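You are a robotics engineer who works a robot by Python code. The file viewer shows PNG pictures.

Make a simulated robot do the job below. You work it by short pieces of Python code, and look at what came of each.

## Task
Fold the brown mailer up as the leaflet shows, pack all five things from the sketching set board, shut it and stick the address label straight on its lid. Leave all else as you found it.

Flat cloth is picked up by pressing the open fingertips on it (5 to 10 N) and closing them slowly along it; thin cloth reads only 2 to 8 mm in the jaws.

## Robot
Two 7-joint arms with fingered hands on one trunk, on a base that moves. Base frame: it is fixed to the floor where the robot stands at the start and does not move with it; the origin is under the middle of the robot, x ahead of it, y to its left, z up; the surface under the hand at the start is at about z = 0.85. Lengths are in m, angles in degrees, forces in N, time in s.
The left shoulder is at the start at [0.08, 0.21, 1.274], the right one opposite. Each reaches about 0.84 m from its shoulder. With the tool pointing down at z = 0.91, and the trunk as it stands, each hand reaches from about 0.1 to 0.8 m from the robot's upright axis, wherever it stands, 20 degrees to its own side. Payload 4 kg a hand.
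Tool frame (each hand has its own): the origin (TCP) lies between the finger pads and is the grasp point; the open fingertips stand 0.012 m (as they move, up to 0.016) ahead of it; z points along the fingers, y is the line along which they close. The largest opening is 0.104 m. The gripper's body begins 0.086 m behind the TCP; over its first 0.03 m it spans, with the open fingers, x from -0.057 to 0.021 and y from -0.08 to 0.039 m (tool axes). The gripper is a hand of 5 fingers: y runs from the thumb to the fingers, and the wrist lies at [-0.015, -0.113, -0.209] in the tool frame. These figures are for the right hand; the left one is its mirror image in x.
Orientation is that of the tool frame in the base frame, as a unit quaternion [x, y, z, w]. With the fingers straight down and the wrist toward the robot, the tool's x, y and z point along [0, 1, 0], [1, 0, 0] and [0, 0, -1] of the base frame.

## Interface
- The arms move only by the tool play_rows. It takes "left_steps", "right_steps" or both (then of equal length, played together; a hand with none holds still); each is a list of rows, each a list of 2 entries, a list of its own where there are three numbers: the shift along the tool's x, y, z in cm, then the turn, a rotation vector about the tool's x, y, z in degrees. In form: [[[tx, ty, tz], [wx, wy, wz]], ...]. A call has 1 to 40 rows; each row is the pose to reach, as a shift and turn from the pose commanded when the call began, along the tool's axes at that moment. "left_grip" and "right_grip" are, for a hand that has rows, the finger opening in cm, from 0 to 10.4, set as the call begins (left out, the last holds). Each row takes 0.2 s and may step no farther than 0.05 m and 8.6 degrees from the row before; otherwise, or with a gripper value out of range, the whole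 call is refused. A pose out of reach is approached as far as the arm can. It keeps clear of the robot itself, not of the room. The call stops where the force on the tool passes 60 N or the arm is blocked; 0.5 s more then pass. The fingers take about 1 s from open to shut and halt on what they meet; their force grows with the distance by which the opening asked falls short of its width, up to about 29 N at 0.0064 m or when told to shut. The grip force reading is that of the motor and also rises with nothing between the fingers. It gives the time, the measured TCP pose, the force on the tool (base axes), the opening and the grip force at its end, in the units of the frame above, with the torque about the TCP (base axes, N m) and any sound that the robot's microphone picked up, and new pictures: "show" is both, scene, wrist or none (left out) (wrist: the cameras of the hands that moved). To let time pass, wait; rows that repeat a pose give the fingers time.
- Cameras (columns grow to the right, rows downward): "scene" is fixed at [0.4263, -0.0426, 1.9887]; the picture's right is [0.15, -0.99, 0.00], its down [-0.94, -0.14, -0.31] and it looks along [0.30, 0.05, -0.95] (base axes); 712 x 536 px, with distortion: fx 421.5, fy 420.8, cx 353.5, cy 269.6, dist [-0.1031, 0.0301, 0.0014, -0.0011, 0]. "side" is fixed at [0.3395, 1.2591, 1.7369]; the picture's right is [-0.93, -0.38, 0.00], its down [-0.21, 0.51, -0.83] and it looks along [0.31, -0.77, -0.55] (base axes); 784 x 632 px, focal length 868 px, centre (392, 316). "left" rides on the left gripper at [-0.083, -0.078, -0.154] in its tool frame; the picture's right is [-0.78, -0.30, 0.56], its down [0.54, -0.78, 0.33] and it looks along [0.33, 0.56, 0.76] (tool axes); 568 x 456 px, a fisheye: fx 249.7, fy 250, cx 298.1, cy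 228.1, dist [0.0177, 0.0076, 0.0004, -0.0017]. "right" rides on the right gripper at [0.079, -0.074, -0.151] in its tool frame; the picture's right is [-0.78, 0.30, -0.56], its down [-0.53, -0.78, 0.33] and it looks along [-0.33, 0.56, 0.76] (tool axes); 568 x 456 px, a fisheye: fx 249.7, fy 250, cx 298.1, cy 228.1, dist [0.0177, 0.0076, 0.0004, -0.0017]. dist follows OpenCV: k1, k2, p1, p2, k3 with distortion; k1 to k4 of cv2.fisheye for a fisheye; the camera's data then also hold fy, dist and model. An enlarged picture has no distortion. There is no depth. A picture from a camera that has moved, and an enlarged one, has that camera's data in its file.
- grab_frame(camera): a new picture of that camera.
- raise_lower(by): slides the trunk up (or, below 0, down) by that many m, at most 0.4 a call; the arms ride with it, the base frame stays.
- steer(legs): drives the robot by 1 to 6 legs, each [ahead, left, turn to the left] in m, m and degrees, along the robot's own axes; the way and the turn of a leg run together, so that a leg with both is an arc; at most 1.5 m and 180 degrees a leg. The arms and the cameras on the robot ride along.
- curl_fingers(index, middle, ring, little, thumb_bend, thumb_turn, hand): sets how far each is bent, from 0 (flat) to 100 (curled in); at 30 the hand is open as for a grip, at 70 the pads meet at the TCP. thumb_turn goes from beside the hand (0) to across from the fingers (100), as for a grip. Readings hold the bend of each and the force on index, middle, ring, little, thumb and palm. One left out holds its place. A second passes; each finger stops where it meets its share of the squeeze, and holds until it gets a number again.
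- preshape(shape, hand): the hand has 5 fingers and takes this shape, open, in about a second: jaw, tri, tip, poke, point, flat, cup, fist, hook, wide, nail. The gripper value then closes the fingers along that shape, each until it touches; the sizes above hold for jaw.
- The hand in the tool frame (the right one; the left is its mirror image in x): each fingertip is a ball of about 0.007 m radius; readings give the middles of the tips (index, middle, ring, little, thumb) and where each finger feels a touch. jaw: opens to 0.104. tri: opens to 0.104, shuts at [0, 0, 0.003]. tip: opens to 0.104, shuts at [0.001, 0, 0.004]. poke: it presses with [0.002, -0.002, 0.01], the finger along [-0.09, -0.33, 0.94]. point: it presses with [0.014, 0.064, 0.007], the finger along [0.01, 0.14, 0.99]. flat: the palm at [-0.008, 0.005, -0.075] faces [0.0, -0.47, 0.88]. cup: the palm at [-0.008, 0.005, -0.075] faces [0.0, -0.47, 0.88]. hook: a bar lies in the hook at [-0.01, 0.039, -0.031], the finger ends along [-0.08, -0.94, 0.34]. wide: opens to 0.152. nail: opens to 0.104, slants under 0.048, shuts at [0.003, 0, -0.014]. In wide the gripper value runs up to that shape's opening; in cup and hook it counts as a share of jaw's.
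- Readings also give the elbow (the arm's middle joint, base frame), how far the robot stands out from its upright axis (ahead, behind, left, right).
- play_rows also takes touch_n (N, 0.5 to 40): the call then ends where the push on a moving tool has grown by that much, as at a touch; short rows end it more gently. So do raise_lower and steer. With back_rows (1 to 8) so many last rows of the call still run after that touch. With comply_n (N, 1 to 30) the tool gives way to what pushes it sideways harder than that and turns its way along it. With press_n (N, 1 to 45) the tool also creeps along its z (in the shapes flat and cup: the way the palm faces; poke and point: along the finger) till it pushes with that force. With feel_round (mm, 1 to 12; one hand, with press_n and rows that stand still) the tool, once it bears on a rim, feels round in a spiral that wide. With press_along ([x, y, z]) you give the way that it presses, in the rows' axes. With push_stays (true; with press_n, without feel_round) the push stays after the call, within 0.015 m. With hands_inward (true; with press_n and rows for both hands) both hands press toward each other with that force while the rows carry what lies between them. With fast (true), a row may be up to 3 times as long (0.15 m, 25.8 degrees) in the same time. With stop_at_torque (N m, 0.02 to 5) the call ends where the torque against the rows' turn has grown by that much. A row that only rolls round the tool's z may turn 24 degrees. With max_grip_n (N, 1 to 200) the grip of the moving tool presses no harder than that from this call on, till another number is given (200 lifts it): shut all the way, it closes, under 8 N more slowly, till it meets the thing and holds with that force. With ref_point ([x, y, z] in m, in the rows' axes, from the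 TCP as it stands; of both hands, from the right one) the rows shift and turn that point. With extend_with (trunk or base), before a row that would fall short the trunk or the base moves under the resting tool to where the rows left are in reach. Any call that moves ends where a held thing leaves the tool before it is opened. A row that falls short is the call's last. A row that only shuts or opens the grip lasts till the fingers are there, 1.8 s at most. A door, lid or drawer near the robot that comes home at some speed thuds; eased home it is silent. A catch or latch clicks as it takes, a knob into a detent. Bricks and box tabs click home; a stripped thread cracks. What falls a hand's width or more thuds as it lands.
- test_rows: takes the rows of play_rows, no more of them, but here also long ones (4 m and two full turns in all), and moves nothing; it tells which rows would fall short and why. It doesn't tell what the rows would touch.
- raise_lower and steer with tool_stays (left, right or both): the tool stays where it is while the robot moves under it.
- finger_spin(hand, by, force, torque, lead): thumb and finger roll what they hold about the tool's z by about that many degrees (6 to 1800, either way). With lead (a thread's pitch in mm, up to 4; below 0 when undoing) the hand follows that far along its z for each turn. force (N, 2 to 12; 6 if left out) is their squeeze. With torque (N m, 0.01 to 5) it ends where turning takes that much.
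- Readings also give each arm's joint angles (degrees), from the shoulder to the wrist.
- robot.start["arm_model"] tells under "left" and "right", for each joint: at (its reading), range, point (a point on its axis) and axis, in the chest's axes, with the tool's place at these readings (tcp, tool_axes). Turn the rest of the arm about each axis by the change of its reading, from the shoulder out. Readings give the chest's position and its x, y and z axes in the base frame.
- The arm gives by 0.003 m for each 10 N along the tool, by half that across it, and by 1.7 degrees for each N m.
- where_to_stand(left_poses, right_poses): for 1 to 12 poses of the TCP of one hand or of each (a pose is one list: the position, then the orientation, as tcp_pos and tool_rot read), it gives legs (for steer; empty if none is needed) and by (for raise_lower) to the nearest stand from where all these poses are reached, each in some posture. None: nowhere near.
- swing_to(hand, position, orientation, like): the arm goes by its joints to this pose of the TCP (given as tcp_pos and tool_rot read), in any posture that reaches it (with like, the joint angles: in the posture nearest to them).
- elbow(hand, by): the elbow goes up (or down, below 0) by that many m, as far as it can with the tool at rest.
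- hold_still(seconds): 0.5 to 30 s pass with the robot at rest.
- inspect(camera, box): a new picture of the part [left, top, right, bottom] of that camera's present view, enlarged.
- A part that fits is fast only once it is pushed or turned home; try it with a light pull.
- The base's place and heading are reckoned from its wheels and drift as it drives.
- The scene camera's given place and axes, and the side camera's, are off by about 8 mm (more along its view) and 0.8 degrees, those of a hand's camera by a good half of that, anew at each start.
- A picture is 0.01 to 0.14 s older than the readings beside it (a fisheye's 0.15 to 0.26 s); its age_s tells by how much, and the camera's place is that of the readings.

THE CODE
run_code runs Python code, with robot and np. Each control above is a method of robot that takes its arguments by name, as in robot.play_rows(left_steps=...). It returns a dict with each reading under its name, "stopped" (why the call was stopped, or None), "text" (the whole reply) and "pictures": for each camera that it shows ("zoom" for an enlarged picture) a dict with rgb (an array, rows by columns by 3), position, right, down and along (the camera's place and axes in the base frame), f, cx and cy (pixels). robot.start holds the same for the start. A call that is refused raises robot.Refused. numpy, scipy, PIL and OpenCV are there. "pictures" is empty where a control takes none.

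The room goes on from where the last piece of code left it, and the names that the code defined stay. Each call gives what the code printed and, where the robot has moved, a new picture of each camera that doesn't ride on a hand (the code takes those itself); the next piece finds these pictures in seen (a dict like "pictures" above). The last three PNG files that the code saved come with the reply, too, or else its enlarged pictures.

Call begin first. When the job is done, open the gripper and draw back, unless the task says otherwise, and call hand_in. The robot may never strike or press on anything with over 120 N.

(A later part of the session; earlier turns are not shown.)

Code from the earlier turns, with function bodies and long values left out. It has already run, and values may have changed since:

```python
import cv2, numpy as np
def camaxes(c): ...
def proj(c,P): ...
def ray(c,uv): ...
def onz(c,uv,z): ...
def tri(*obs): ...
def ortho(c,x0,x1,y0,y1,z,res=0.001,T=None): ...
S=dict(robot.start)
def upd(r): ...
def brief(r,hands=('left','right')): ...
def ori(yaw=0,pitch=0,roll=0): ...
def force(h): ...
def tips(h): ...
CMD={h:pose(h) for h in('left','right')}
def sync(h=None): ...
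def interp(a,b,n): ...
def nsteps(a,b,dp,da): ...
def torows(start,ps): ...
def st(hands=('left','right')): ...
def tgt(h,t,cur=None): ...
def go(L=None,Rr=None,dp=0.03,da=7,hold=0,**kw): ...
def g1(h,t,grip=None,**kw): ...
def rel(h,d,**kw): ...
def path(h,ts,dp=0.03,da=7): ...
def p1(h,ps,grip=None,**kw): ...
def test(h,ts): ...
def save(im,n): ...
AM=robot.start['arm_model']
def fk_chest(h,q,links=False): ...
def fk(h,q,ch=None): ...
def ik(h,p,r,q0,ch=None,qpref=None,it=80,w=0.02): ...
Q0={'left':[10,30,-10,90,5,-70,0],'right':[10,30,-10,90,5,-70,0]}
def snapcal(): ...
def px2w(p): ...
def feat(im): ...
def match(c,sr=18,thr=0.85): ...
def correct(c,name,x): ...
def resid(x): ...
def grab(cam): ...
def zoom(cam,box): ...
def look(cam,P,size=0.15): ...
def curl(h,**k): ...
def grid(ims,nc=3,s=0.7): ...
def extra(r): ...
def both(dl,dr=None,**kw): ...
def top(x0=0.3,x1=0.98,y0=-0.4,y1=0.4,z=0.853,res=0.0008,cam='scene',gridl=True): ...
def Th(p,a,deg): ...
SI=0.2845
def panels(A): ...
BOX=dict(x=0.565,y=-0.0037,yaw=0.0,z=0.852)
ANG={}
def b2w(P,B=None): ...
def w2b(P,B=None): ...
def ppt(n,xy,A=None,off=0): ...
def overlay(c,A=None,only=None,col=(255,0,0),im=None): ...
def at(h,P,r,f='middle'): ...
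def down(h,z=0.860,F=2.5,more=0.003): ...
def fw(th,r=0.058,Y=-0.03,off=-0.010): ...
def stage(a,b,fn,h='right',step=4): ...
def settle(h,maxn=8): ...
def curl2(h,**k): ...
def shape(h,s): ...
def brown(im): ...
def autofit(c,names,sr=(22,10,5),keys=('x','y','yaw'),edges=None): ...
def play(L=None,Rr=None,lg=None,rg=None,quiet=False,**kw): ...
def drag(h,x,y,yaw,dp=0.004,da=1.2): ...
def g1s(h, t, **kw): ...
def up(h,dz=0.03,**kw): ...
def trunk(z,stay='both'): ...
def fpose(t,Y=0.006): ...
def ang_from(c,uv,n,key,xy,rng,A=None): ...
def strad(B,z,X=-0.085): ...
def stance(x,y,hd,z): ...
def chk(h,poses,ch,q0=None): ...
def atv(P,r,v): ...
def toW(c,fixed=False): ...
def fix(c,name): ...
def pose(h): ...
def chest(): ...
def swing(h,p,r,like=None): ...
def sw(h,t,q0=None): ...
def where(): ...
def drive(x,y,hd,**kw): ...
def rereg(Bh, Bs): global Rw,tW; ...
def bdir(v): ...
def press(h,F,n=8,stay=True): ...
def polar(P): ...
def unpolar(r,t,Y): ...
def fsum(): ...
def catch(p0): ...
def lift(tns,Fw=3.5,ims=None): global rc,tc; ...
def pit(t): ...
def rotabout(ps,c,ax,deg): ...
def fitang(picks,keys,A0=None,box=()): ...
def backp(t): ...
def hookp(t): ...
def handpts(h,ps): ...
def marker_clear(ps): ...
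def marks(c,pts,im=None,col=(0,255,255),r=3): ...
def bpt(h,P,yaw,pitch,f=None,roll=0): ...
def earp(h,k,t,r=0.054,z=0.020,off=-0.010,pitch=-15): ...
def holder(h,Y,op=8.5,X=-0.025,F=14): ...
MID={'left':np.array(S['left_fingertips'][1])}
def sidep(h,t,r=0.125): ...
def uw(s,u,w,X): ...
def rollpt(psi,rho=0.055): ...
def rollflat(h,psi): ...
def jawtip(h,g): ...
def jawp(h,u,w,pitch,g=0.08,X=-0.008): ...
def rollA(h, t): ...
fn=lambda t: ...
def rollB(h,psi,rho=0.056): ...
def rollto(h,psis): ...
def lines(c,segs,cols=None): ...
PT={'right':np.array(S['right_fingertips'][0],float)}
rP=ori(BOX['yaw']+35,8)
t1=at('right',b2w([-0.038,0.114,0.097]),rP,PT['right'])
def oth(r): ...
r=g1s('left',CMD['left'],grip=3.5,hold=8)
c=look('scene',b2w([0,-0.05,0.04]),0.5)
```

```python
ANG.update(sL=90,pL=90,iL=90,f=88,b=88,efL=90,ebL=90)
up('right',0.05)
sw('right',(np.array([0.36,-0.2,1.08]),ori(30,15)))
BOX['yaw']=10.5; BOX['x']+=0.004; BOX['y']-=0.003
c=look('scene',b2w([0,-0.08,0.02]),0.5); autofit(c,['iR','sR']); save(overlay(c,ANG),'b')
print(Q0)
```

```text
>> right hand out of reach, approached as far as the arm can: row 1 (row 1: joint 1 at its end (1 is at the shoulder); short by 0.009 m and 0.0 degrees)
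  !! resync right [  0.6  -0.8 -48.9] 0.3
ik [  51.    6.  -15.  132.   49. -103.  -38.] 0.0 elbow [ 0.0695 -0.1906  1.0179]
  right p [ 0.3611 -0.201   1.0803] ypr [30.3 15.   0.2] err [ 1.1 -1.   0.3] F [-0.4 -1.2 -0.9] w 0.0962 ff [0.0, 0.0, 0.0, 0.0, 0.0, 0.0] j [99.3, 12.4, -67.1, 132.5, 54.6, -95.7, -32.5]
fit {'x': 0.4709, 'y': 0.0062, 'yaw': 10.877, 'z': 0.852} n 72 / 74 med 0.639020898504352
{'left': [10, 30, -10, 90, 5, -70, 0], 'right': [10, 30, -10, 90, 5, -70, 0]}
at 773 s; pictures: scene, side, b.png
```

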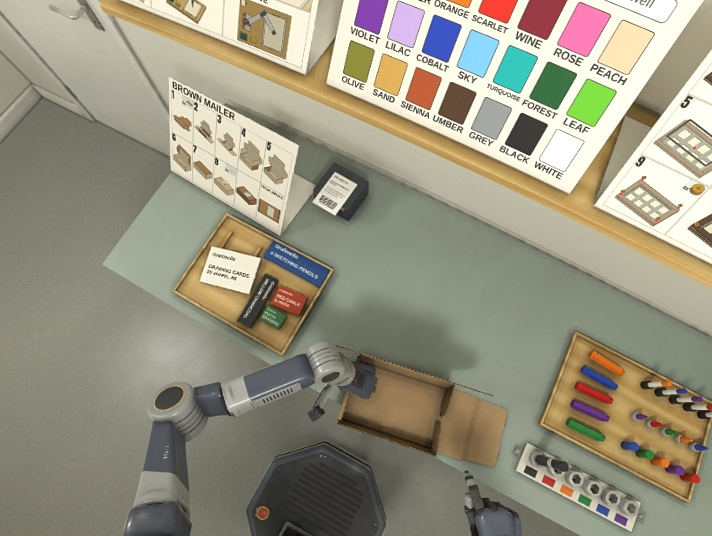

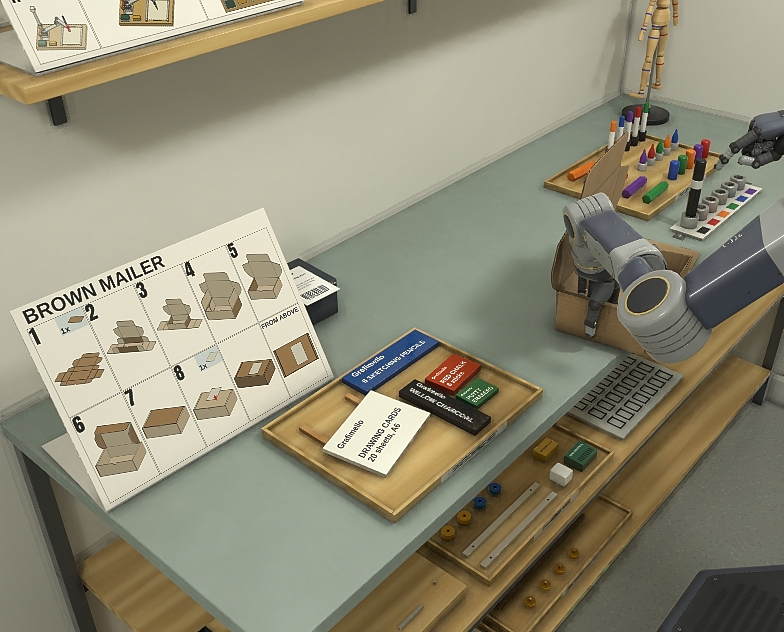

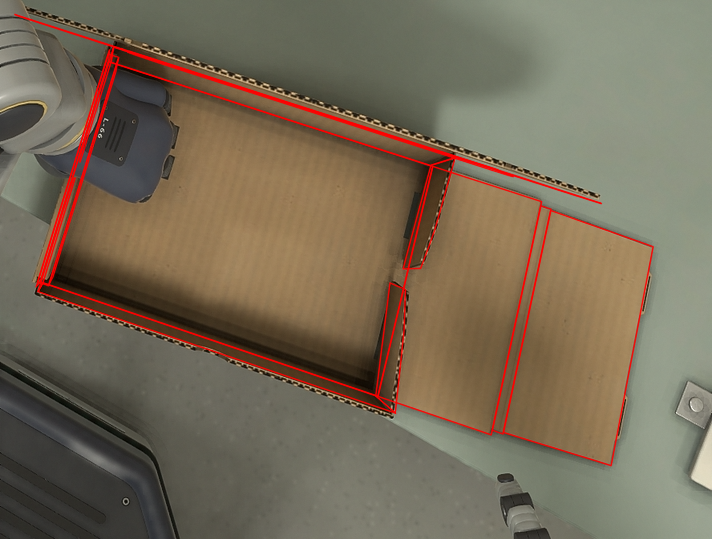

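```python
g1s('left',CMD['left'],grip=0.0,hold=10,max_grip_n=14)
c=look('scene',b2w([0,-0.08,0.02]),0.5); BOX['yaw']=8; autofit(c,['iR','sR'])
def movebox(h,x,y,yaw,n=None,dz=0.0):
    c0=np.array([BOX['x'],BOX['y'],0.852]); c1=np.array([x,y,0.852]); da=yaw-BOX['yaw']; p0=CMD[h]
    n=n or int(max(np.linalg.norm(c1-c0)/0.007,abs(da)/1.2,2))
    ps=[]
    for i in range(1,n+1):
        q=rotabout(p0,c0,[0,0,1],da*i/n); ps.append((q[0]+(c1-c0)*i/n+[0,0,dz],q[1]))
    r=p1(h,ps+[ps[-1]]*2); BOX.update(x=x,y=y,yaw=yaw); return r
movebox('left',0.467,0.095,-8.0)
g1s('left',CMD['left'],grip=4,hold=6)
c=look('scene',b2w([0,-0.08,0.02]),0.5); autofit(c,['iR','sR']); save(overlay(c,ANG),'b')
```

```text
left p [0.4578 0.1291 0.8797] ypr [-82.4 -14.2  -0.4] err [-0.8 -4.  -0.3] F [-0.2 -0.4  0. ] w 0.0086 ff [4.4, 4.1, 2.4, 0.0, 11.0, 0.0] j [36.3, 50.5, -84.8, 75.7, 67.1, -68.7, -46.9]
fit {'x': 0.4683, 'y': 0.0088, 'yaw': 11.7703, 'z': 0.852} n 24 / 74 med 1.5158015388633888
  left p [0.4994 0.2127 0.8808] ypr [-101.9  -14.2   -0.2] err [-0.6 -2.5  0.8] F [ 0.6 -0.6  0.7] w 0.0075 ff [7.9, 4.0, 0.6, 0.1, 11.5, 0.0] j [35.7, 56.8, -80.9, 59.2, 79.8, -76.6, -83.0]
  left p [0.4991 0.2136 0.8798] ypr [-102.   -14.3   -0.1] err [-0.8 -1.5 -0.2] F [ 0.   0.2 -0.1] w 0.0401 ff [0.0, 0.0, 0.0, 0.0, 0.0, 0.0] j [35.7, 56.8, -80.9, 59.1, 79.7, -76.6, -83.0]
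numpy/_core/fromnumeric.py:3860: RuntimeWarning: Mean of empty slice.
  return _methods._mean(a, axis=axis, dtype=dtype,
numpy/_core/_methods.py:144: RuntimeWarning: invalid value encountered in scalar divide
  ret = ret.dtype.type(ret / rcount)
fit {'x': -3.5005, 'y': 0.0779, 'yaw': 171.6474, 'z': 0.852} n 0 / 74 med nan
at 783 s; pictures: scene, side, b.png
```

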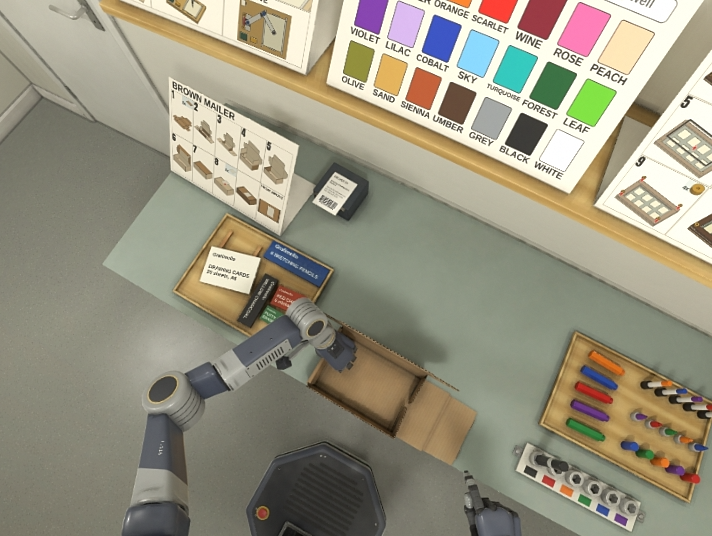

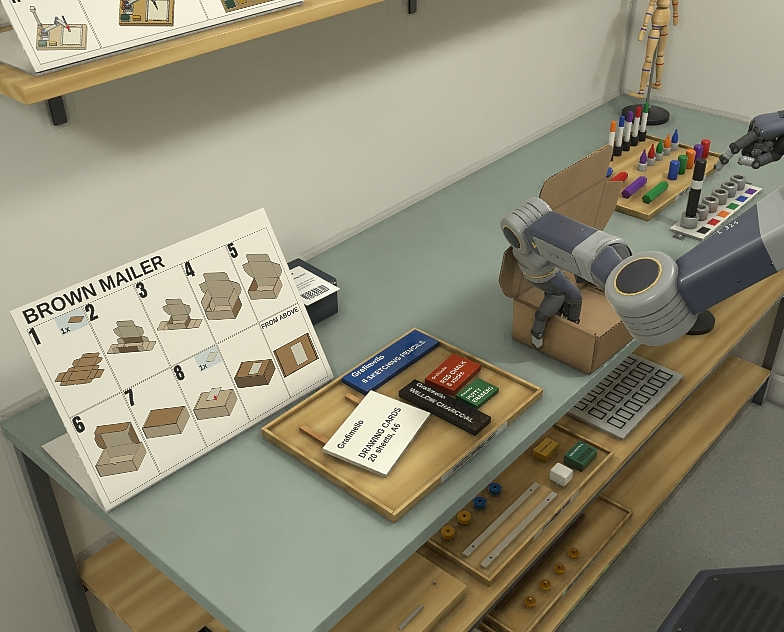

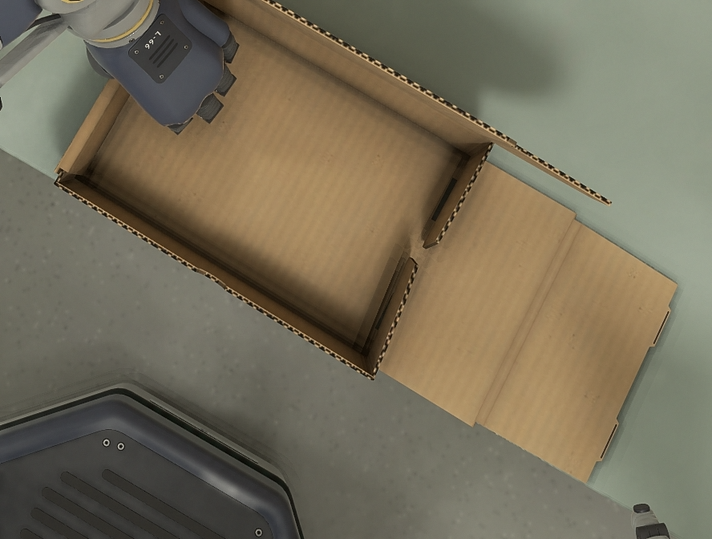

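```python
A=onz(c,(677,285),0.853); B=onz(c,(587,483),0.853); print(A,B)
d=(A-B)[:2]; yaw=np.degrees(np.arctan2(d[1],d[0])); m=(A+B)/2
BOX.update(yaw=float(yaw),x=float(m[0]-SI*np.sin(np.radians(yaw))),y=float(m[1]+SI*np.cos(np.radians(yaw))))
print(BOX); autofit(c,['iR','sR'],sr=(10,5)); save(overlay(c,ANG),'b'); print(w2b(tips('left')))
```

```text
[ 0.5523 -0.1912  0.853 ] [ 0.407  -0.1879  0.853 ]
{'x': 0.4860121497981611, 'y': 0.09489438197473474, 'yaw': -1.2859332078877626, 'z': 0.852}
fit {'x': 0.4868, 'y': 0.0943, 'yaw': -1.347, 'z': 0.852} n 74 / 74 med 0.8714485681612874
[[-0.0008  0.0967  0.0169]
 [ 0.0158  0.0922  0.0168]
 [ 0.0329  0.0881  0.0211]
 [ 0.0448  0.0812  0.0323]
 [ 0.015   0.1473  0.032 ]]
at 783 s; pictures: b.png
```

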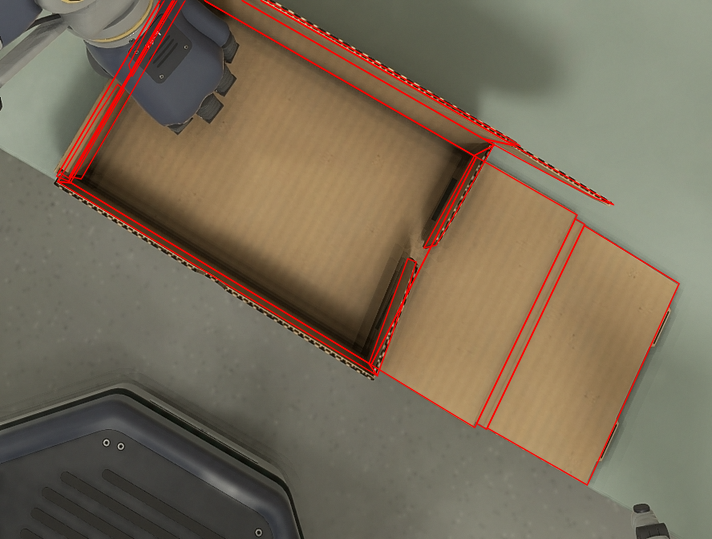

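```python
up('left',0.11)
drive(-0.01,0.08,0)
shape('left','wide')
holder('left',0.048,F=5)
movebox('left',0.466,0.095,-8.0,dz=-0.0005)
c=look('scene',b2w([0,-0.08,0.02]),0.5); autofit(c,['iR','sR']); save(overlay(c,ANG),'b'); print(w2b(tips('left')))
```

```text
at [-0.01   0.081  0.011  1.318]
left [14.0, 16.0, 13.0, 0.0, 0.0, 100.0] [[-0.0067, 0.0831, -0.0149], [0.0112, 0.0823, -0.0126], [0.0279, 0.0838, -0.0157], [0.044, 0.0766, -0.0364], [0.0009, -0.0832, -0.0148]]
  >> stopped in row 6 (left hand): the force on the tool changed by as much as was asked; the commanded pose now lies on the row's line, as far along as the tool got
  left p [0.4634 0.1399 0.8647] ypr [-88.4   0.7   0.1] err [0. 0. 0.] F [-0.1  0.9  0.9] w 0.0862 ff [0.0, 0.7, 0.0, 0.1, 0.1, 0.1] j [35.3, 44.8, -79.4, 67.8, 79.3, -63.2, -67.8]
[[0.4592 0.0915 0.8602]
 [0.4756 0.0901 0.8616]
 [0.4927 0.091  0.8651]
 [0.5081 0.0913 0.882 ]
 [0.4615 0.1904 0.8605]]
  left p [0.4632 0.1399 0.8646] ypr [-88.6   1.    0.2] err [0. 0. 0.] F [-0.2  1.1  5.7] w 0.0854 ff [0.0, 4.2, 0.0, 0.1, 1.2, 0.1] j [35.4, 44.6, -79.3, 67.7, 79.5, -63.1, -68.3]
[[-0.028  -0.0035  0.0083]
 [-0.0115 -0.0046  0.0098]
 [ 0.0055 -0.0033  0.0134]
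 [ 0.0209 -0.0026  0.0302]
 [-0.0268  0.0948  0.0094]]
  left p [0.4493 0.1449 0.8653] ypr [-94.4   0.2   0.3] err [1.5 1.9 1.2] F [0.7 2.9 9.2] w 0.0808 ff [1.3, 0.0, 0.0, 0.0, 7.8, 0.1] j [36.0, 45.0, -80.1, 68.7, 80.3, -66.7, -72.7]
fit {'x': -3.3564, 'y': 0.0574, 'yaw': 171.3474, 'z': 0.852} n 0 / 74 med nan
[[-3.7461 -0.6163  0.0086]
 [-3.764  -0.6156  0.0093]
 [-3.7807 -0.6116  0.0134]
 [-3.796  -0.6124  0.0303]
 [-3.7476 -0.7007  0.0093]]
at 800 s; pictures: scene, side, b.png
```

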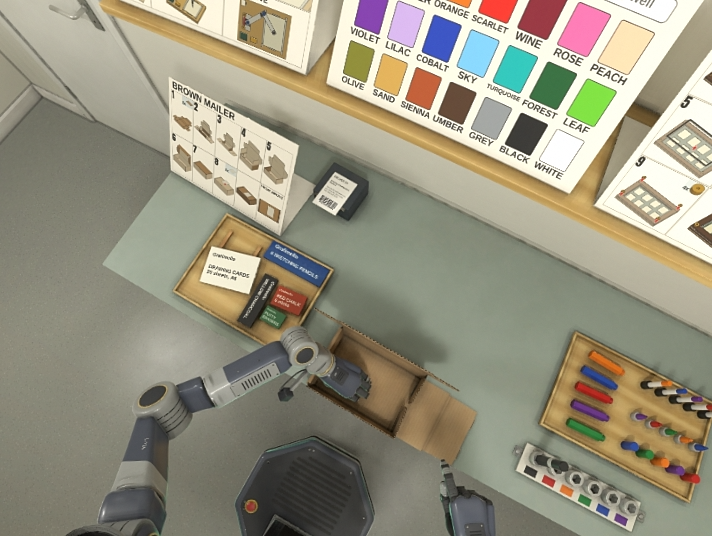

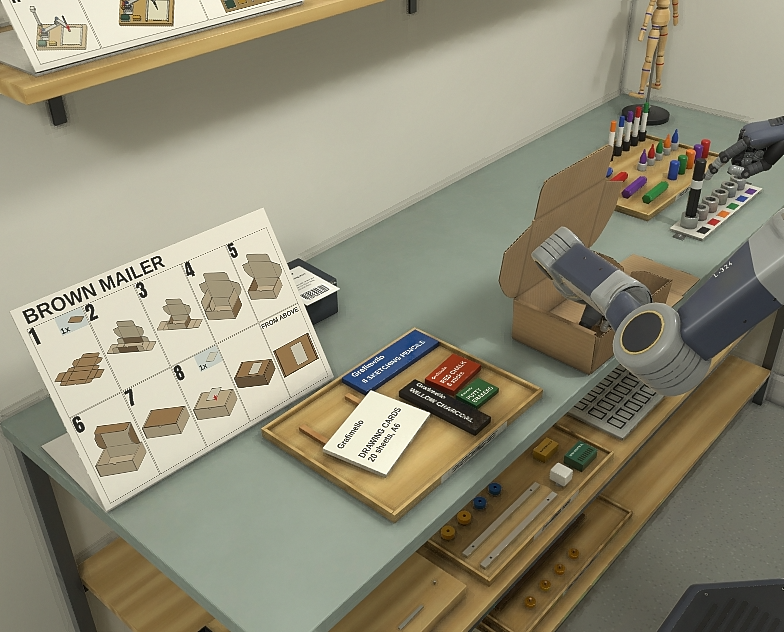

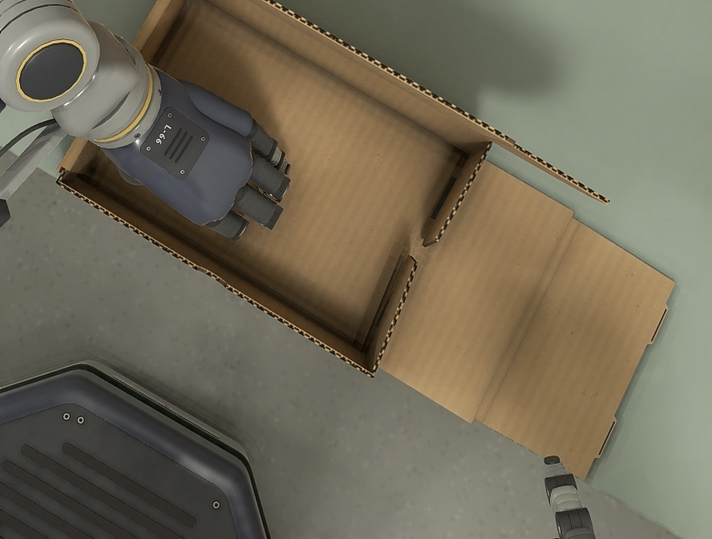

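```python
BOX.update(x=0.4868,y=0.0943,yaw=-1.35)
_autofit=autofit
def autofit(c,names,**k):
    B0=dict(BOX)
    _autofit(c,names,**k)
    if not(abs(BOX['x']-B0['x'])<0.04 and abs(BOX['y']-B0['y'])<0.04 and abs(BOX['yaw']-B0['yaw'])<12): BOX.update(B0); print('fit failed')
autofit(c,['iR','sR'],sr=(10,5))
up('left',0.006,dp=0.002)
T=w2b(tips('left')); print(T)
rH=ori(BOX['yaw']-87-6,0.8)
g1s('left',(b2w([-0.035,-0.03,0.019]),rH),dp=0.01)
print(w2b(tips('left')))
for i in range(3):
    rel('left',[-0.012,0,0],dp=0.003,hold=1,quiet=True)
    c=look('scene',b2w([0,-0.08,0.02]),0.5); autofit(c,['iR','sR'],sr=(22,10,5)); print(force('left'),S['left_finger forces'],w2b(tips('left'))[[0,4]])
save(overlay(c,ANG),'b')
```

```text
fit {'x': 0.4867, 'y': 0.0944, 'yaw': -1.3486, 'z': 0.852} n 73 / 74 med 0.8122290380406512
  >> stopped in row 3 (left hand): the held thing left the tool; the commanded pose is now the measured one
[[-0.0491 -0.0021  0.0153]
 [-0.032  -0.0037  0.0161]
 [-0.0155 -0.0052  0.0193]
 [-0.0002 -0.0062  0.0362]
 [-0.0369  0.0967  0.0144]]
  left p [0.45   0.0657 0.8713] ypr [-94.2   0.8  -0.1] err [-1.   0.4  0.3] F [-0.4  1.5  0.5] w 0.085 ff [0.1, 0.0, 0.0, 0.0, 0.0, 0.1] j [22.6, 46.3, -77.7, 65.9, 79.2, -61.2, -63.7]
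[[-0.0443 -0.078   0.016 ]
 [-0.0272 -0.0793  0.0167]
 [-0.0106 -0.0806  0.0198]
 [ 0.0048 -0.0814  0.0366]
 [-0.0335  0.021   0.0154]]
fit {'x': 0.4869, 'y': 0.0945, 'yaw': -1.3744, 'z': 0.852} n 72 / 74 med 0.7207520847473123
[ 0.9843 -0.4014 -0.3   ] [0.0, 0.0, 0.1, 0.1, 0.1, 0.0] [[-0.0562 -0.0793  0.0151]
 [-0.0454  0.0197  0.0145]]
fit {'x': 0.487, 'y': 0.0945, 'yaw': -1.412, 'z': 0.852} n 71 / 74 med 0.7514959446445775
[ 0.293 -0.851 -0.3  ] [0.0, 0.0, 0.1, 0.0, 0.0, 0.1] [[-0.0681 -0.0796  0.0163]
 [-0.0574  0.0194  0.0157]]
fit {'x': 0.4805, 'y': 0.0932, 'yaw': -2.5861, 'z': 0.852} n 69 / 74 med 0.7715588361803087
[0.2681 1.6787 0.2   ] [0.3, 0.0, 0.0, 0.1, 0.0, 0.0] [[-0.0727 -0.08    0.0164]
 [-0.064   0.0192  0.0158]]
at 807 s; pictures: scene, side, b.png
```

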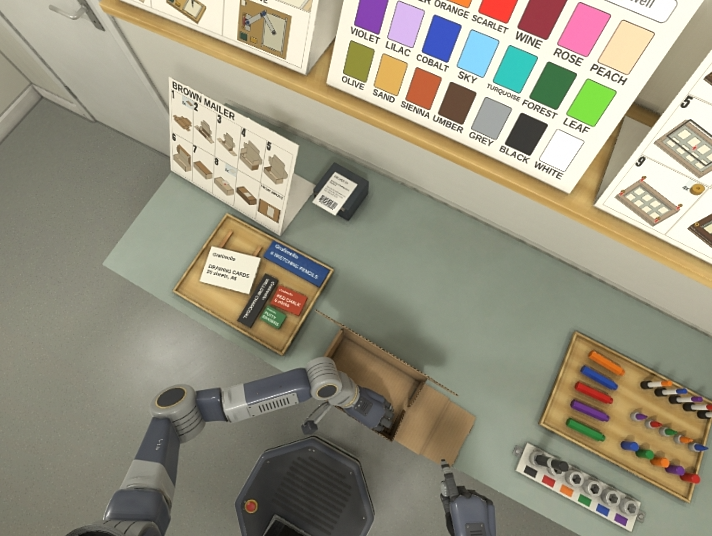

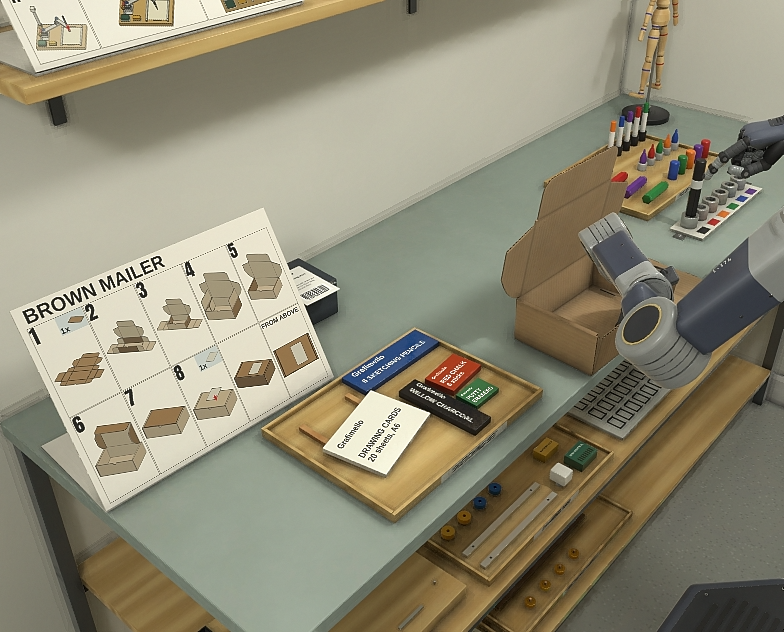

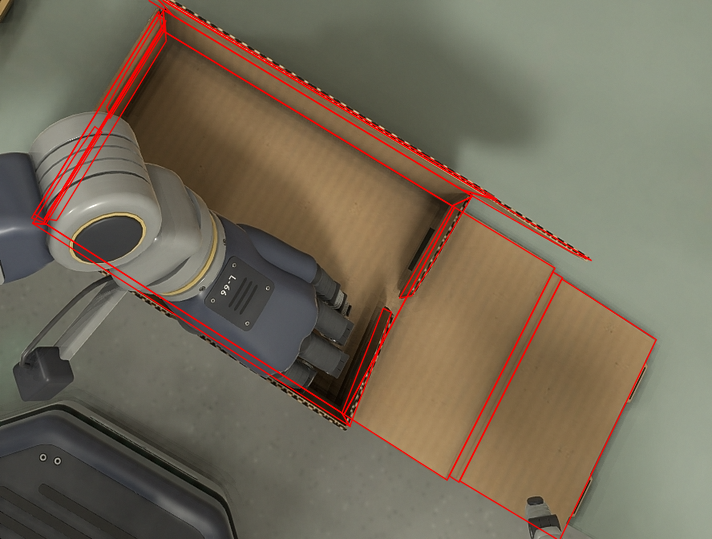

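```python
for i in range(2):
    g1('left',rotabout((CMD['left'][0]+[-0.011,0,0],CMD['left'][1]),tips('left')[0],[0,0,1],-1.5),dp=0.003,hold=1,quiet=True)
    BOX['x']-=0.008; BOX['yaw']-=1.8
    c=look('scene',b2w([0,-0.08,0.02]),0.5); autofit(c,['iR','sR'],sr=(22,10,5)); print(force('left'),S['left_finger forces'],w2b(tips('left'))[[0,4]])
save(overlay(c,ANG),'b'); print(b2w([-0.052,-0.2465,0]))
```

```text
fit {'x': 0.4717, 'y': 0.092, 'yaw': -4.4822, 'z': 0.852} n 70 / 74 med 0.7122568053822371
[-0.3162 -0.0031  0.3   ] [0.3, 0.0, 0.0, 0.1, 0.0, 0.0] [[-0.073  -0.0833  0.0144]
 [-0.0651  0.0182  0.0147]]
fit {'x': 0.4663, 'y': 0.0903, 'yaw': -6.7531, 'z': 0.852} n 68 / 74 med 0.5235502716733529
[ 0.2573 -0.4402  0.3   ] [0.3, 0.1, 0.0, 0.0, 0.0, 0.0] [[-0.075  -0.0844  0.0159]
 [-0.0683  0.0165  0.0149]]
[ 0.3857 -0.1483  0.852 ]
at 810 s; pictures: scene, side, b.png
```

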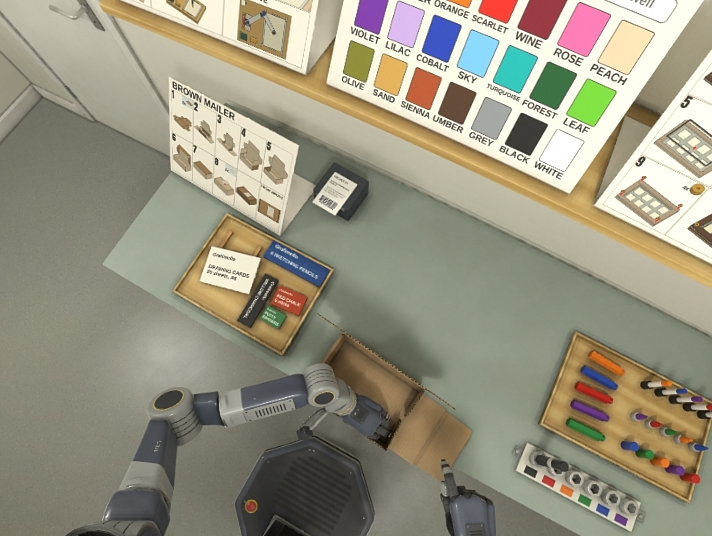

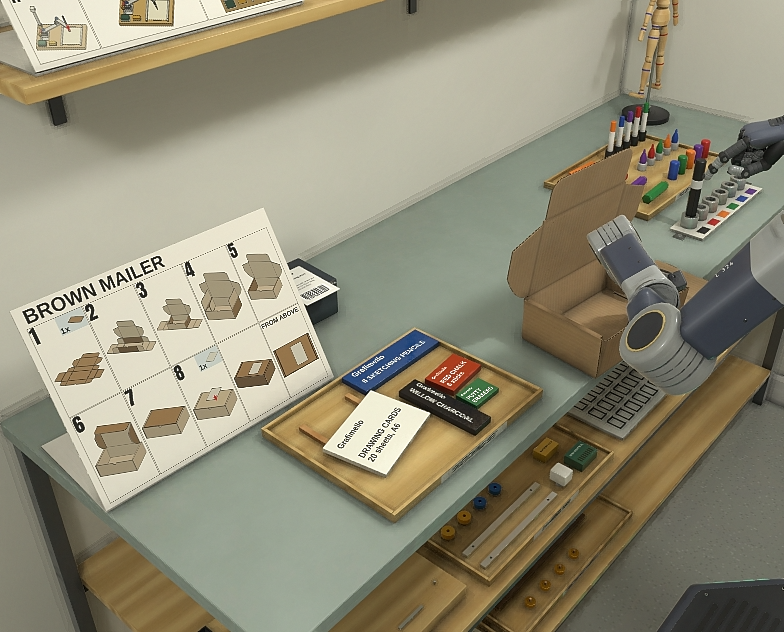

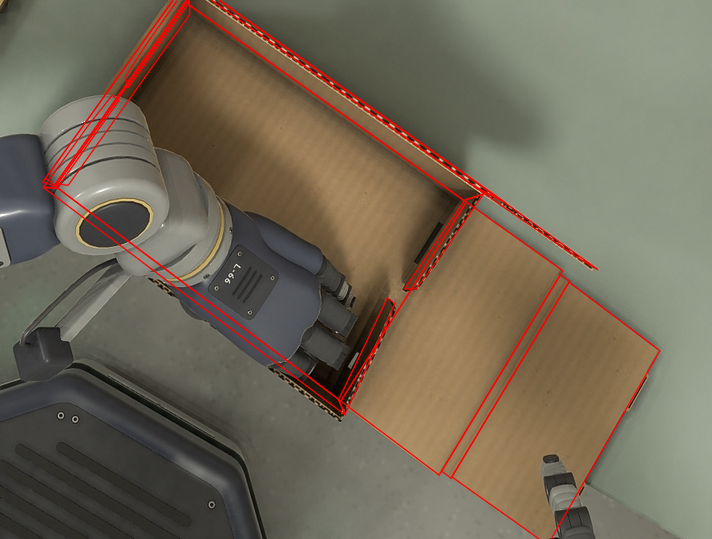

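```python
rel('left',[-0.004,0,0],dp=0.002,hold=1,quiet=True); BOX['yaw']-=0.8; BOX['x']-=0.003
rel('left',[0.02,0,0],dp=0.01,quiet=True)
rH=ori(BOX['yaw']-87,0.8)
g1('left',(b2w([-0.025,0.048,0.022]),rH),dp=0.012,quiet=True)
down('left',F=4,more=0); press('left',14); print(w2b(tips('left')))
shape('right','flat'); curl2('right',index=8,middle=8,ring=10,little=10); MID['right']=np.array(S['right_fingertips'][1],float); print(MID)
c=look('scene',b2w([0,-0.08,0.02]),0.5); autofit(c,['iR','sR'],sr=(22,10,5)); save(overlay(c,ANG),'b'); print(b2w([-0.052,-0.2465,0]))
ps=[sidep('right',t) for t in range(-7,94,10)]
print(marker_clear(ps)); 
for x in chk('right',ps,None): print(x)
```

```text
>> stopped in row 5 (left hand): the force on the tool changed by as much as was asked; the commanded pose now lies on the row's line, as far along as the tool got
  left p [0.4446 0.1418 0.8649] ypr [-94.4   0.8   0.1] err [0. 0. 0.] F [0.2 0.4 1.3] w 0.0827 ff [0.0, 1.0, 0.0, 0.0, 0.1, 0.0] j [36.7, 43.7, -79.9, 69.9, 79.4, -66.9, -72.2]
[[0.435  0.0921 0.8622]
 [0.452  0.0918 0.8623]
 [0.4685 0.0901 0.8654]
 [0.4839 0.0888 0.8822]
 [0.4489 0.1911 0.861 ]]
  left p [0.4447 0.1413 0.8649] ypr [-94.4   0.9   0.2] err [0. 0. 0.] F [-0.7  0.8 15. ] w 0.0851 ff [0.0, 7.4, 0.0, 0.0, 6.6, 0.1] j [36.5, 43.6, -79.7, 69.6, 79.3, -66.7, -72.3]
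[[-0.028  -0.0024  0.0103]
 [-0.0119 -0.0012  0.0099]
 [ 0.0055 -0.      0.0136]
 [ 0.0208  0.0008  0.0304]
 [-0.0273  0.0976  0.0089]]
right [0.0, 0.0, 0.0, 1.0, 70.0, 0.0] [[0.0113, 0.0953, -0.0244], [-0.0113, 0.1058, -0.019], [-0.0326, 0.0978, -0.0248], [-0.0534, 0.0752, -0.0351], [0.0394, 0.0571, -0.0472]]
right [8.0, 8.0, 10.0, 9.0, 34.0, 6.0] [[0.0097, 0.0886, -0.0149], [-0.0108, 0.095, -0.0091], [-0.0311, 0.0865, -0.0124], [-0.0516, 0.0702, -0.0289], [0.0409, 0.0568, -0.0465]]
{'left': array([ 0.011 ,  0.0973, -0.0105]), 'right': array([-0.0108,  0.095 , -0.0091])}
fit {'x': 0.463, 'y': 0.0895, 'yaw': -7.6777, 'z': 0.852} n 58 / 74 med 0.5545129233792601
[ 0.3786 -0.1478  0.852 ]
0.171
(np.float64(0.0), np.float64(24.0), array([-31., -42.,  12.,  89.,  50.,  15., -33.]), array([-0.12, -0.24,  1.11]))
(np.float64(0.0), np.float64(23.0), array([-27., -43.,  12.,  95.,  48.,  10., -33.]), array([-0.14, -0.23,  1.11]))
(np.float64(0.0), np.float64(21.0), array([-27., -45.,  16., 100.,  47.,   3., -32.]), array([-0.14, -0.23,  1.12]))
(np.float64(0.0), np.float64(15.0), array([-45., -51.,  25., 104.,  49.,   1., -26.]), array([-0.12, -0.3 ,  1.15]))
(np.float64(0.0), np.float64(6.0), array([-63., -60.,  32., 106.,  47.,   2., -12.]), array([-0.07, -0.36,  1.18]))
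(np.float64(24.0), np.float64(1.0), array([-76., -65.,  36., 106.,  21.,   5.,  22.]), array([-0.02, -0.4 ,  1.21]))
(np.float64(48.0), np.float64(1.0), array([-81., -65.,  43., 106., -39.,  11.,  84.]), array([ 0.01, -0.4 ,  1.21]))
(np.float64(0.0), np.float64(31.0), array([ -59.,  -35.,   68.,  104., -100.,   61.,  113.]), array([-0.05, -0.27,  1.08]))
(np.float64(0.0), np.float64(34.0), array([ -72.,  -32.,   81.,  101., -102.,   71.,  112.]), array([-0.  , -0.28,  1.07]))
(np.float64(0.0), np.float64(19.0), array([-88., -37.,  89.,  97., -97.,  73., 112.]), array([ 0.04, -0.31,  1.08]))
(np.float64(0.0), np.float64(14.0), array([-93., -38.,  90.,  98., -99.,  72., 116.]), array([ 0.05, -0.31,  1.08]))
at 823 s; pictures: scene, side, b.png
```

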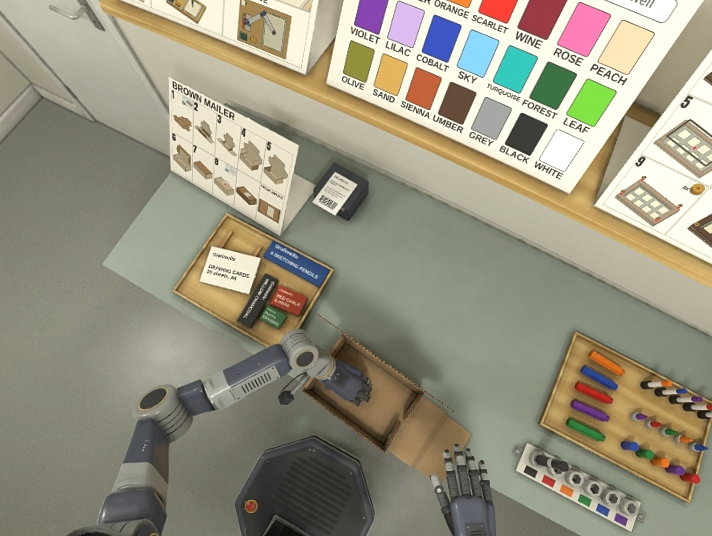

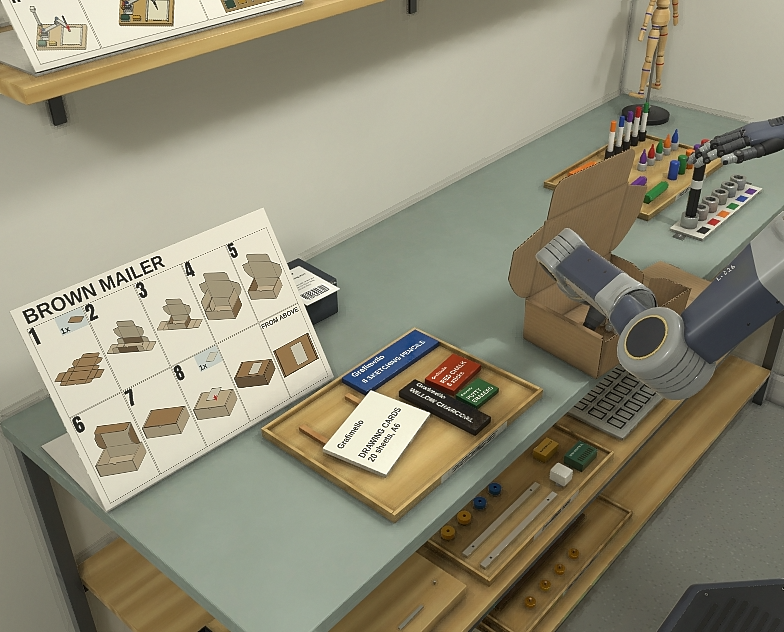

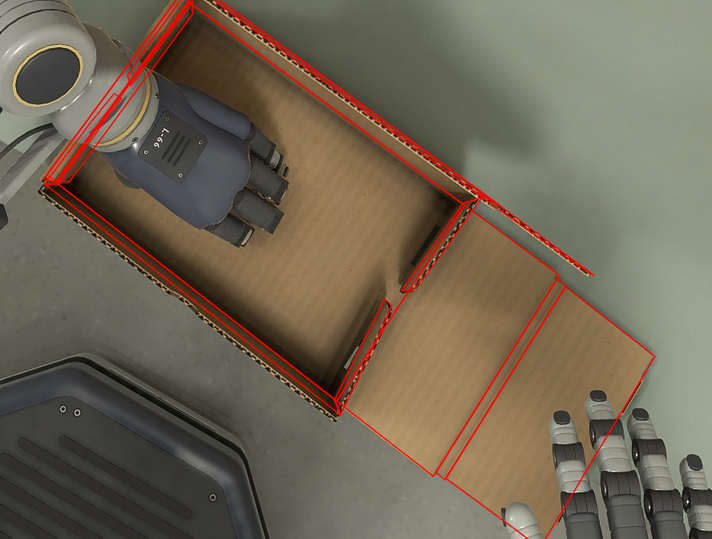

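```python
print(AM['right']['range'])
out=chk('right',ps[::-1],None,[36,44,-80,70,79,-67,-72])
for x in out: print(x)
p0=sidep('right',-7); pre=(p0[0]+bdir([-0.06,0,0]),p0[1]); pre2=(pre[0]+[0,0,0.1],pre[1])
print(chk('right',[pre,pre2],None,out[-1][2]))
print(pre,pose('right')[0])
```

```text
[[-107.0, 107.0], [-66.0, 124.0], [-147.0, 147.0], [2.0, 147.0], [-164.0, 164.0], [-115.0, 115.0], [-172.0, 172.0]]
(np.float64(0.0), np.float64(20.0), array([ 87.,  34., -87.,  98.,  78., -76., -65.]), array([ 0.05, -0.3 ,  1.07]))
(np.float64(0.0), np.float64(15.0), array([ 92.,  33., -88.,  97.,  80., -77., -68.]), array([ 0.04, -0.29,  1.07]))
(np.float64(0.0), np.float64(12.0), array([  95.,   62., -116.,  101.,  106.,  -40.,  -69.]), array([ 0.02, -0.4 ,  1.19]))
(np.float64(0.0), np.float64(9.0), array([  98.,   68., -127.,  104.,  116.,  -25.,  -74.]), array([ 0.01, -0.41,  1.22]))
(np.float64(0.0), np.float64(4.0), array([ 103.,   67., -135.,  106.,  121.,  -15.,  -80.]), array([-0.02, -0.4 ,  1.22]))
(np.float64(19.0), np.float64(1.0), array([ 106.,   64., -141.,  106.,  129.,   -7.,  -91.]), array([-0.03, -0.39,  1.2 ]))
(np.float64(70.0), np.float64(1.0), array([ 106.,   58., -146.,  106.,  131.,   -3., -102.]), array([-0.02, -0.38,  1.17]))
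(np.float64(152.0), np.float64(1.0), array([ 106.,   48., -146.,  108.,  142.,   -4., -128.]), array([-0.01, -0.35,  1.13]))
(np.float64(253.0), np.float64(1.0), array([ 106.,   41., -146.,  109.,  163.,  -14., -171.]), array([-0.01, -0.33,  1.1 ]))
(np.float64(261.0), np.float64(1.0), array([ 106.,   38., -146.,  104.,  163.,  -17., -171.]), array([-0.  , -0.32,  1.09]))
(np.float64(253.0), np.float64(1.0), array([ 106.,   35., -146.,   98.,  163.,  -18., -171.]), array([ 0.  , -0.31,  1.08]))
[(np.float64(286.0), np.float64(1.0), array([ 106.,   41., -146.,  104.,  163.,  -23., -171.]), array([-0.01, -0.33,  1.1 ])), (np.float64(254.0), np.float64(1.0), array([ 106.,   57., -146.,  122.,  163.,  -25., -171.]), array([-0.02, -0.38,  1.17]))]
(array([ 0.2356, -0.1342,  0.7799]), Rotation.from_matrix(array([[-0.0754,  0.9109,  0.4056],
                            [ 0.9972,  0.0689,  0.0307],
                            [ 0.    ,  0.4067, -0.9135]]))) [ 0.3573 -0.1498  1.0794]
at 823 s; pictures: none, as the robot has not moved
```

```python
cp,cm=chest()
roll=[rollA('right',t) for t in (-35,0,40,90)]+[rollB('right',t)[0] for t in (130,180)]
for dx,dy,dz in ((-0.08,0,0),(-0.12,0,0),(-0.12,0,-0.08),(-0.12,0.0,0.05)):
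    ch=(cp+[dx,dy,dz],cm); print(dx,dy,dz)
    o=chk('right',[pre]+ps,ch,[0,20,-10,70,5,-20,0]); print('  side',[(int(a[0]),int(a[1])) for a in o],o[0][2],o[-1][2])
    o=chk('right',roll,ch,[36,44,-80,70,79,-67,-72]); print('  roll',[(int(a[0]),int(a[1])) for a in o],o[0][2],o[-1][2])
    print('  hold',chk('left',[CMD['left']],ch,S['left_joint angles'])[0][:3])
```

```text
-0.08 0 0
  side [(0, 29), (0, 38), (0, 37), (0, 36), (0, 33), (0, 36), (0, 43), (0, 38), (0, 20), (0, 8), (23, 1), (50, 1)] [-26. -37.  12.  89.  42.  10. -29.] [-106.  -51.   94.   82.   94.  -62.  -65.]
  roll [(0, 18), (0, 29), (0, 37), (0, 40), (0, 46), (0, 45)] [  42.   48.  -50.   28.  113.  -97. -113.] [ 25.  54. -74.  57.  71. -70. -57.]
  hold (np.float64(0.0), np.float64(40.0), array([ 18.,  53., -67.,  42.,  88., -68., -85.]))
-0.12 0 0
  side [(0, 35), (0, 45), (0, 45), (0, 45), (0, 46), (0, 53), (0, 46), (0, 31), (0, 24), (0, 22), (0, 24), (0, 30)] [-27. -31.  16.  87.  47.   5. -36.] [ 38.  33. -32.  71.  64. -85. -72.]
  roll [(24, 1), (0, 27), (0, 34), (0, 34), (0, 44), (0, 41)] [  27.   61.  -34.    3.  105. -101. -125.] [ 16.  57. -66.  43.  72. -70. -64.]
  hold (np.float64(0.0), np.float64(20.0), array([  7.,  59., -60.,  22.,  91., -70., -95.]))
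-0.12 0 -0.08
  side [(0, 32), (0, 44), (0, 43), (0, 39), (0, 39), (0, 40), (0, 35), (0, 25), (0, 21), (0, 25), (0, 33), (0, 39)] [ -6. -34.  10. 105.  40. -13. -37.] [ 54.  52. -63.  79.  87. -76. -58.]
  roll [(0, 18), (0, 28), (0, 34), (0, 38), (0, 41), (0, 40)] [  40.   56.  -47.   31.  115.  -97. -102.] [ 21.  67. -75.  53.  81. -75. -56.]
  hold (np.float64(0.0), np.float64(37.0), array([ 15.,  63., -65.,  39.,  92., -75., -82.]))
-0.12 0.0 0.05
  side [(0, 39), (0, 46), (0, 45), (0, 43), (0, 33), (0, 16), (0, 6), (0, 14), (0, 6), (32, 1), (91, 1), (113, 1)] [-40. -27.  20.  73.  46.  15. -28.] [-106.  -51.   92.   68.  -79.   56.  105.]
  roll [(137, 1), (0, 21), (0, 31), (0, 19), (0, 35), (0, 31)] [  18.   65.  -41.    3.  112. -105. -141.] [ 10.  53. -58.  33.  67. -66. -72.]
  hold (np.float64(44.0), np.float64(1.0), array([  -5.,   62.,  -51.,    3.,   94.,  -68., -112.]))
at 823 s; pictures: none, as the robot has not moved
```

```python
up('left',0.012,dp=0.003)
trunk(1.25)
drive(-0.125,0.08,0,tool_stays='left')
rH=ori(BOX['yaw']-87,0.8)
g1s('left',(b2w([-0.025,0.048,0.022]),rH),dp=0.008)
down('left',F=4,more=0); press('left',14); print(w2b(tips('left')))
q=chk('right',[pre2],None,[0,20,-10,70,5,-20,0])[0]; print(q)
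swing('right',pre2[0],pre2[1],q[2])
g1('right',pre,dp=0.02)
print(w2b(tips('right')))
c=look('scene',b2w([0,-0.08,0.02]),0.5); autofit(c,['iR','sR'],sr=(22,10,5)); save(overlay(c,ANG),'b')
```

```text
!! resync left [-2.2 -0.2 -6.6] 0.3
chest [0.0157, 0.0776, 1.2515]
at [-0.124  0.083 -0.082  1.249]
  left p [0.4449 0.1416 0.8746] ypr [-94.4   0.8  -0.1] err [0.3 1.2 0.6] F [-0.6 -0.5  0.1] w 0.085 ff [0.0, 0.0, 0.1, 0.0, 0.0, 0.0] j [17.4, 61.7, -66.8, 44.0, 91.6, -74.3, -79.0]
  >> stopped in row 5 (left hand): the force on the tool changed by as much as was asked; the commanded pose now lies on the row's line, as far along as the tool got
  left p [0.445  0.1413 0.864 ] ypr [-94.4   0.8  -0.1] err [0. 0. 0.] F [ 0.4 -1.1  1.1] w 0.0841 ff [0.0, 0.7, 0.0, 0.0, 0.5, 0.0] j [16.8, 60.9, -66.4, 42.7, 91.2, -73.7, -80.3]
[[0.4354 0.0916 0.8613]
 [0.4525 0.0909 0.8606]
 [0.4689 0.0896 0.8645]
 [0.4843 0.0883 0.8813]
 [0.4479 0.1914 0.8598]]
  left p [0.445  0.1408 0.8639] ypr [-94.5   0.9   0.3] err [0. 0. 0.] F [-1.5  0.2 15. ] w 0.0855 ff [0.1, 8.4, 0.0, 0.1, 6.5, 0.0] j [16.6, 60.8, -66.1, 42.2, 91.2, -73.6, -80.9]
[[-0.0276 -0.0021  0.0092]
 [-0.0109  0.0002  0.0084]
 [ 0.0059  0.0003  0.0126]
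 [ 0.0212  0.0011  0.0295]
 [-0.0266  0.0993  0.0088]]
(np.float64(0.0), np.float64(24.0), array([  5., -37.,   7., 123.,  31., -29., -32.]), array([-0.25, -0.11,  1.02]))
  right p [ 0.2357 -0.1343  0.8802] ypr [ 4.5 24.2 -0. ] err [ 0.1 -0.1  0.3] F [ 0.4 -1.2 -0.6] w 0.0389 ff [0.1, 0.0, 0.0, 0.1, 0.0, 0.0] j [3.6, -38.4, 7.7, 123.8, 32.5, -28.1, -32.1]
  right p [ 0.2352 -0.1346  0.7791] ypr [ 4.4 24.2 -0. ] err [-0.4 -0.4 -0.8] F [ 0.6 -0.2 -0.1] w 0.0389 ff [0.0, 0.1, 0.1, 0.0, 0.1, 0.0] j [-11.0, -36.1, 11.4, 103.2, 42.7, -8.2, -37.9]
[[-0.1248 -0.2274 -0.023 ]
 [-0.1125 -0.2457 -0.0257]
 [-0.1171 -0.2675 -0.0261]
 [-0.134  -0.292  -0.0177]
 [-0.1723 -0.2056 -0.0072]]
fit {'x': 0.4607, 'y': 0.0899, 'yaw': -7.0991, 'z': 0.852} n 72 / 74 med 0.693343915792362
at 838 s; pictures: scene, side, b.png
```

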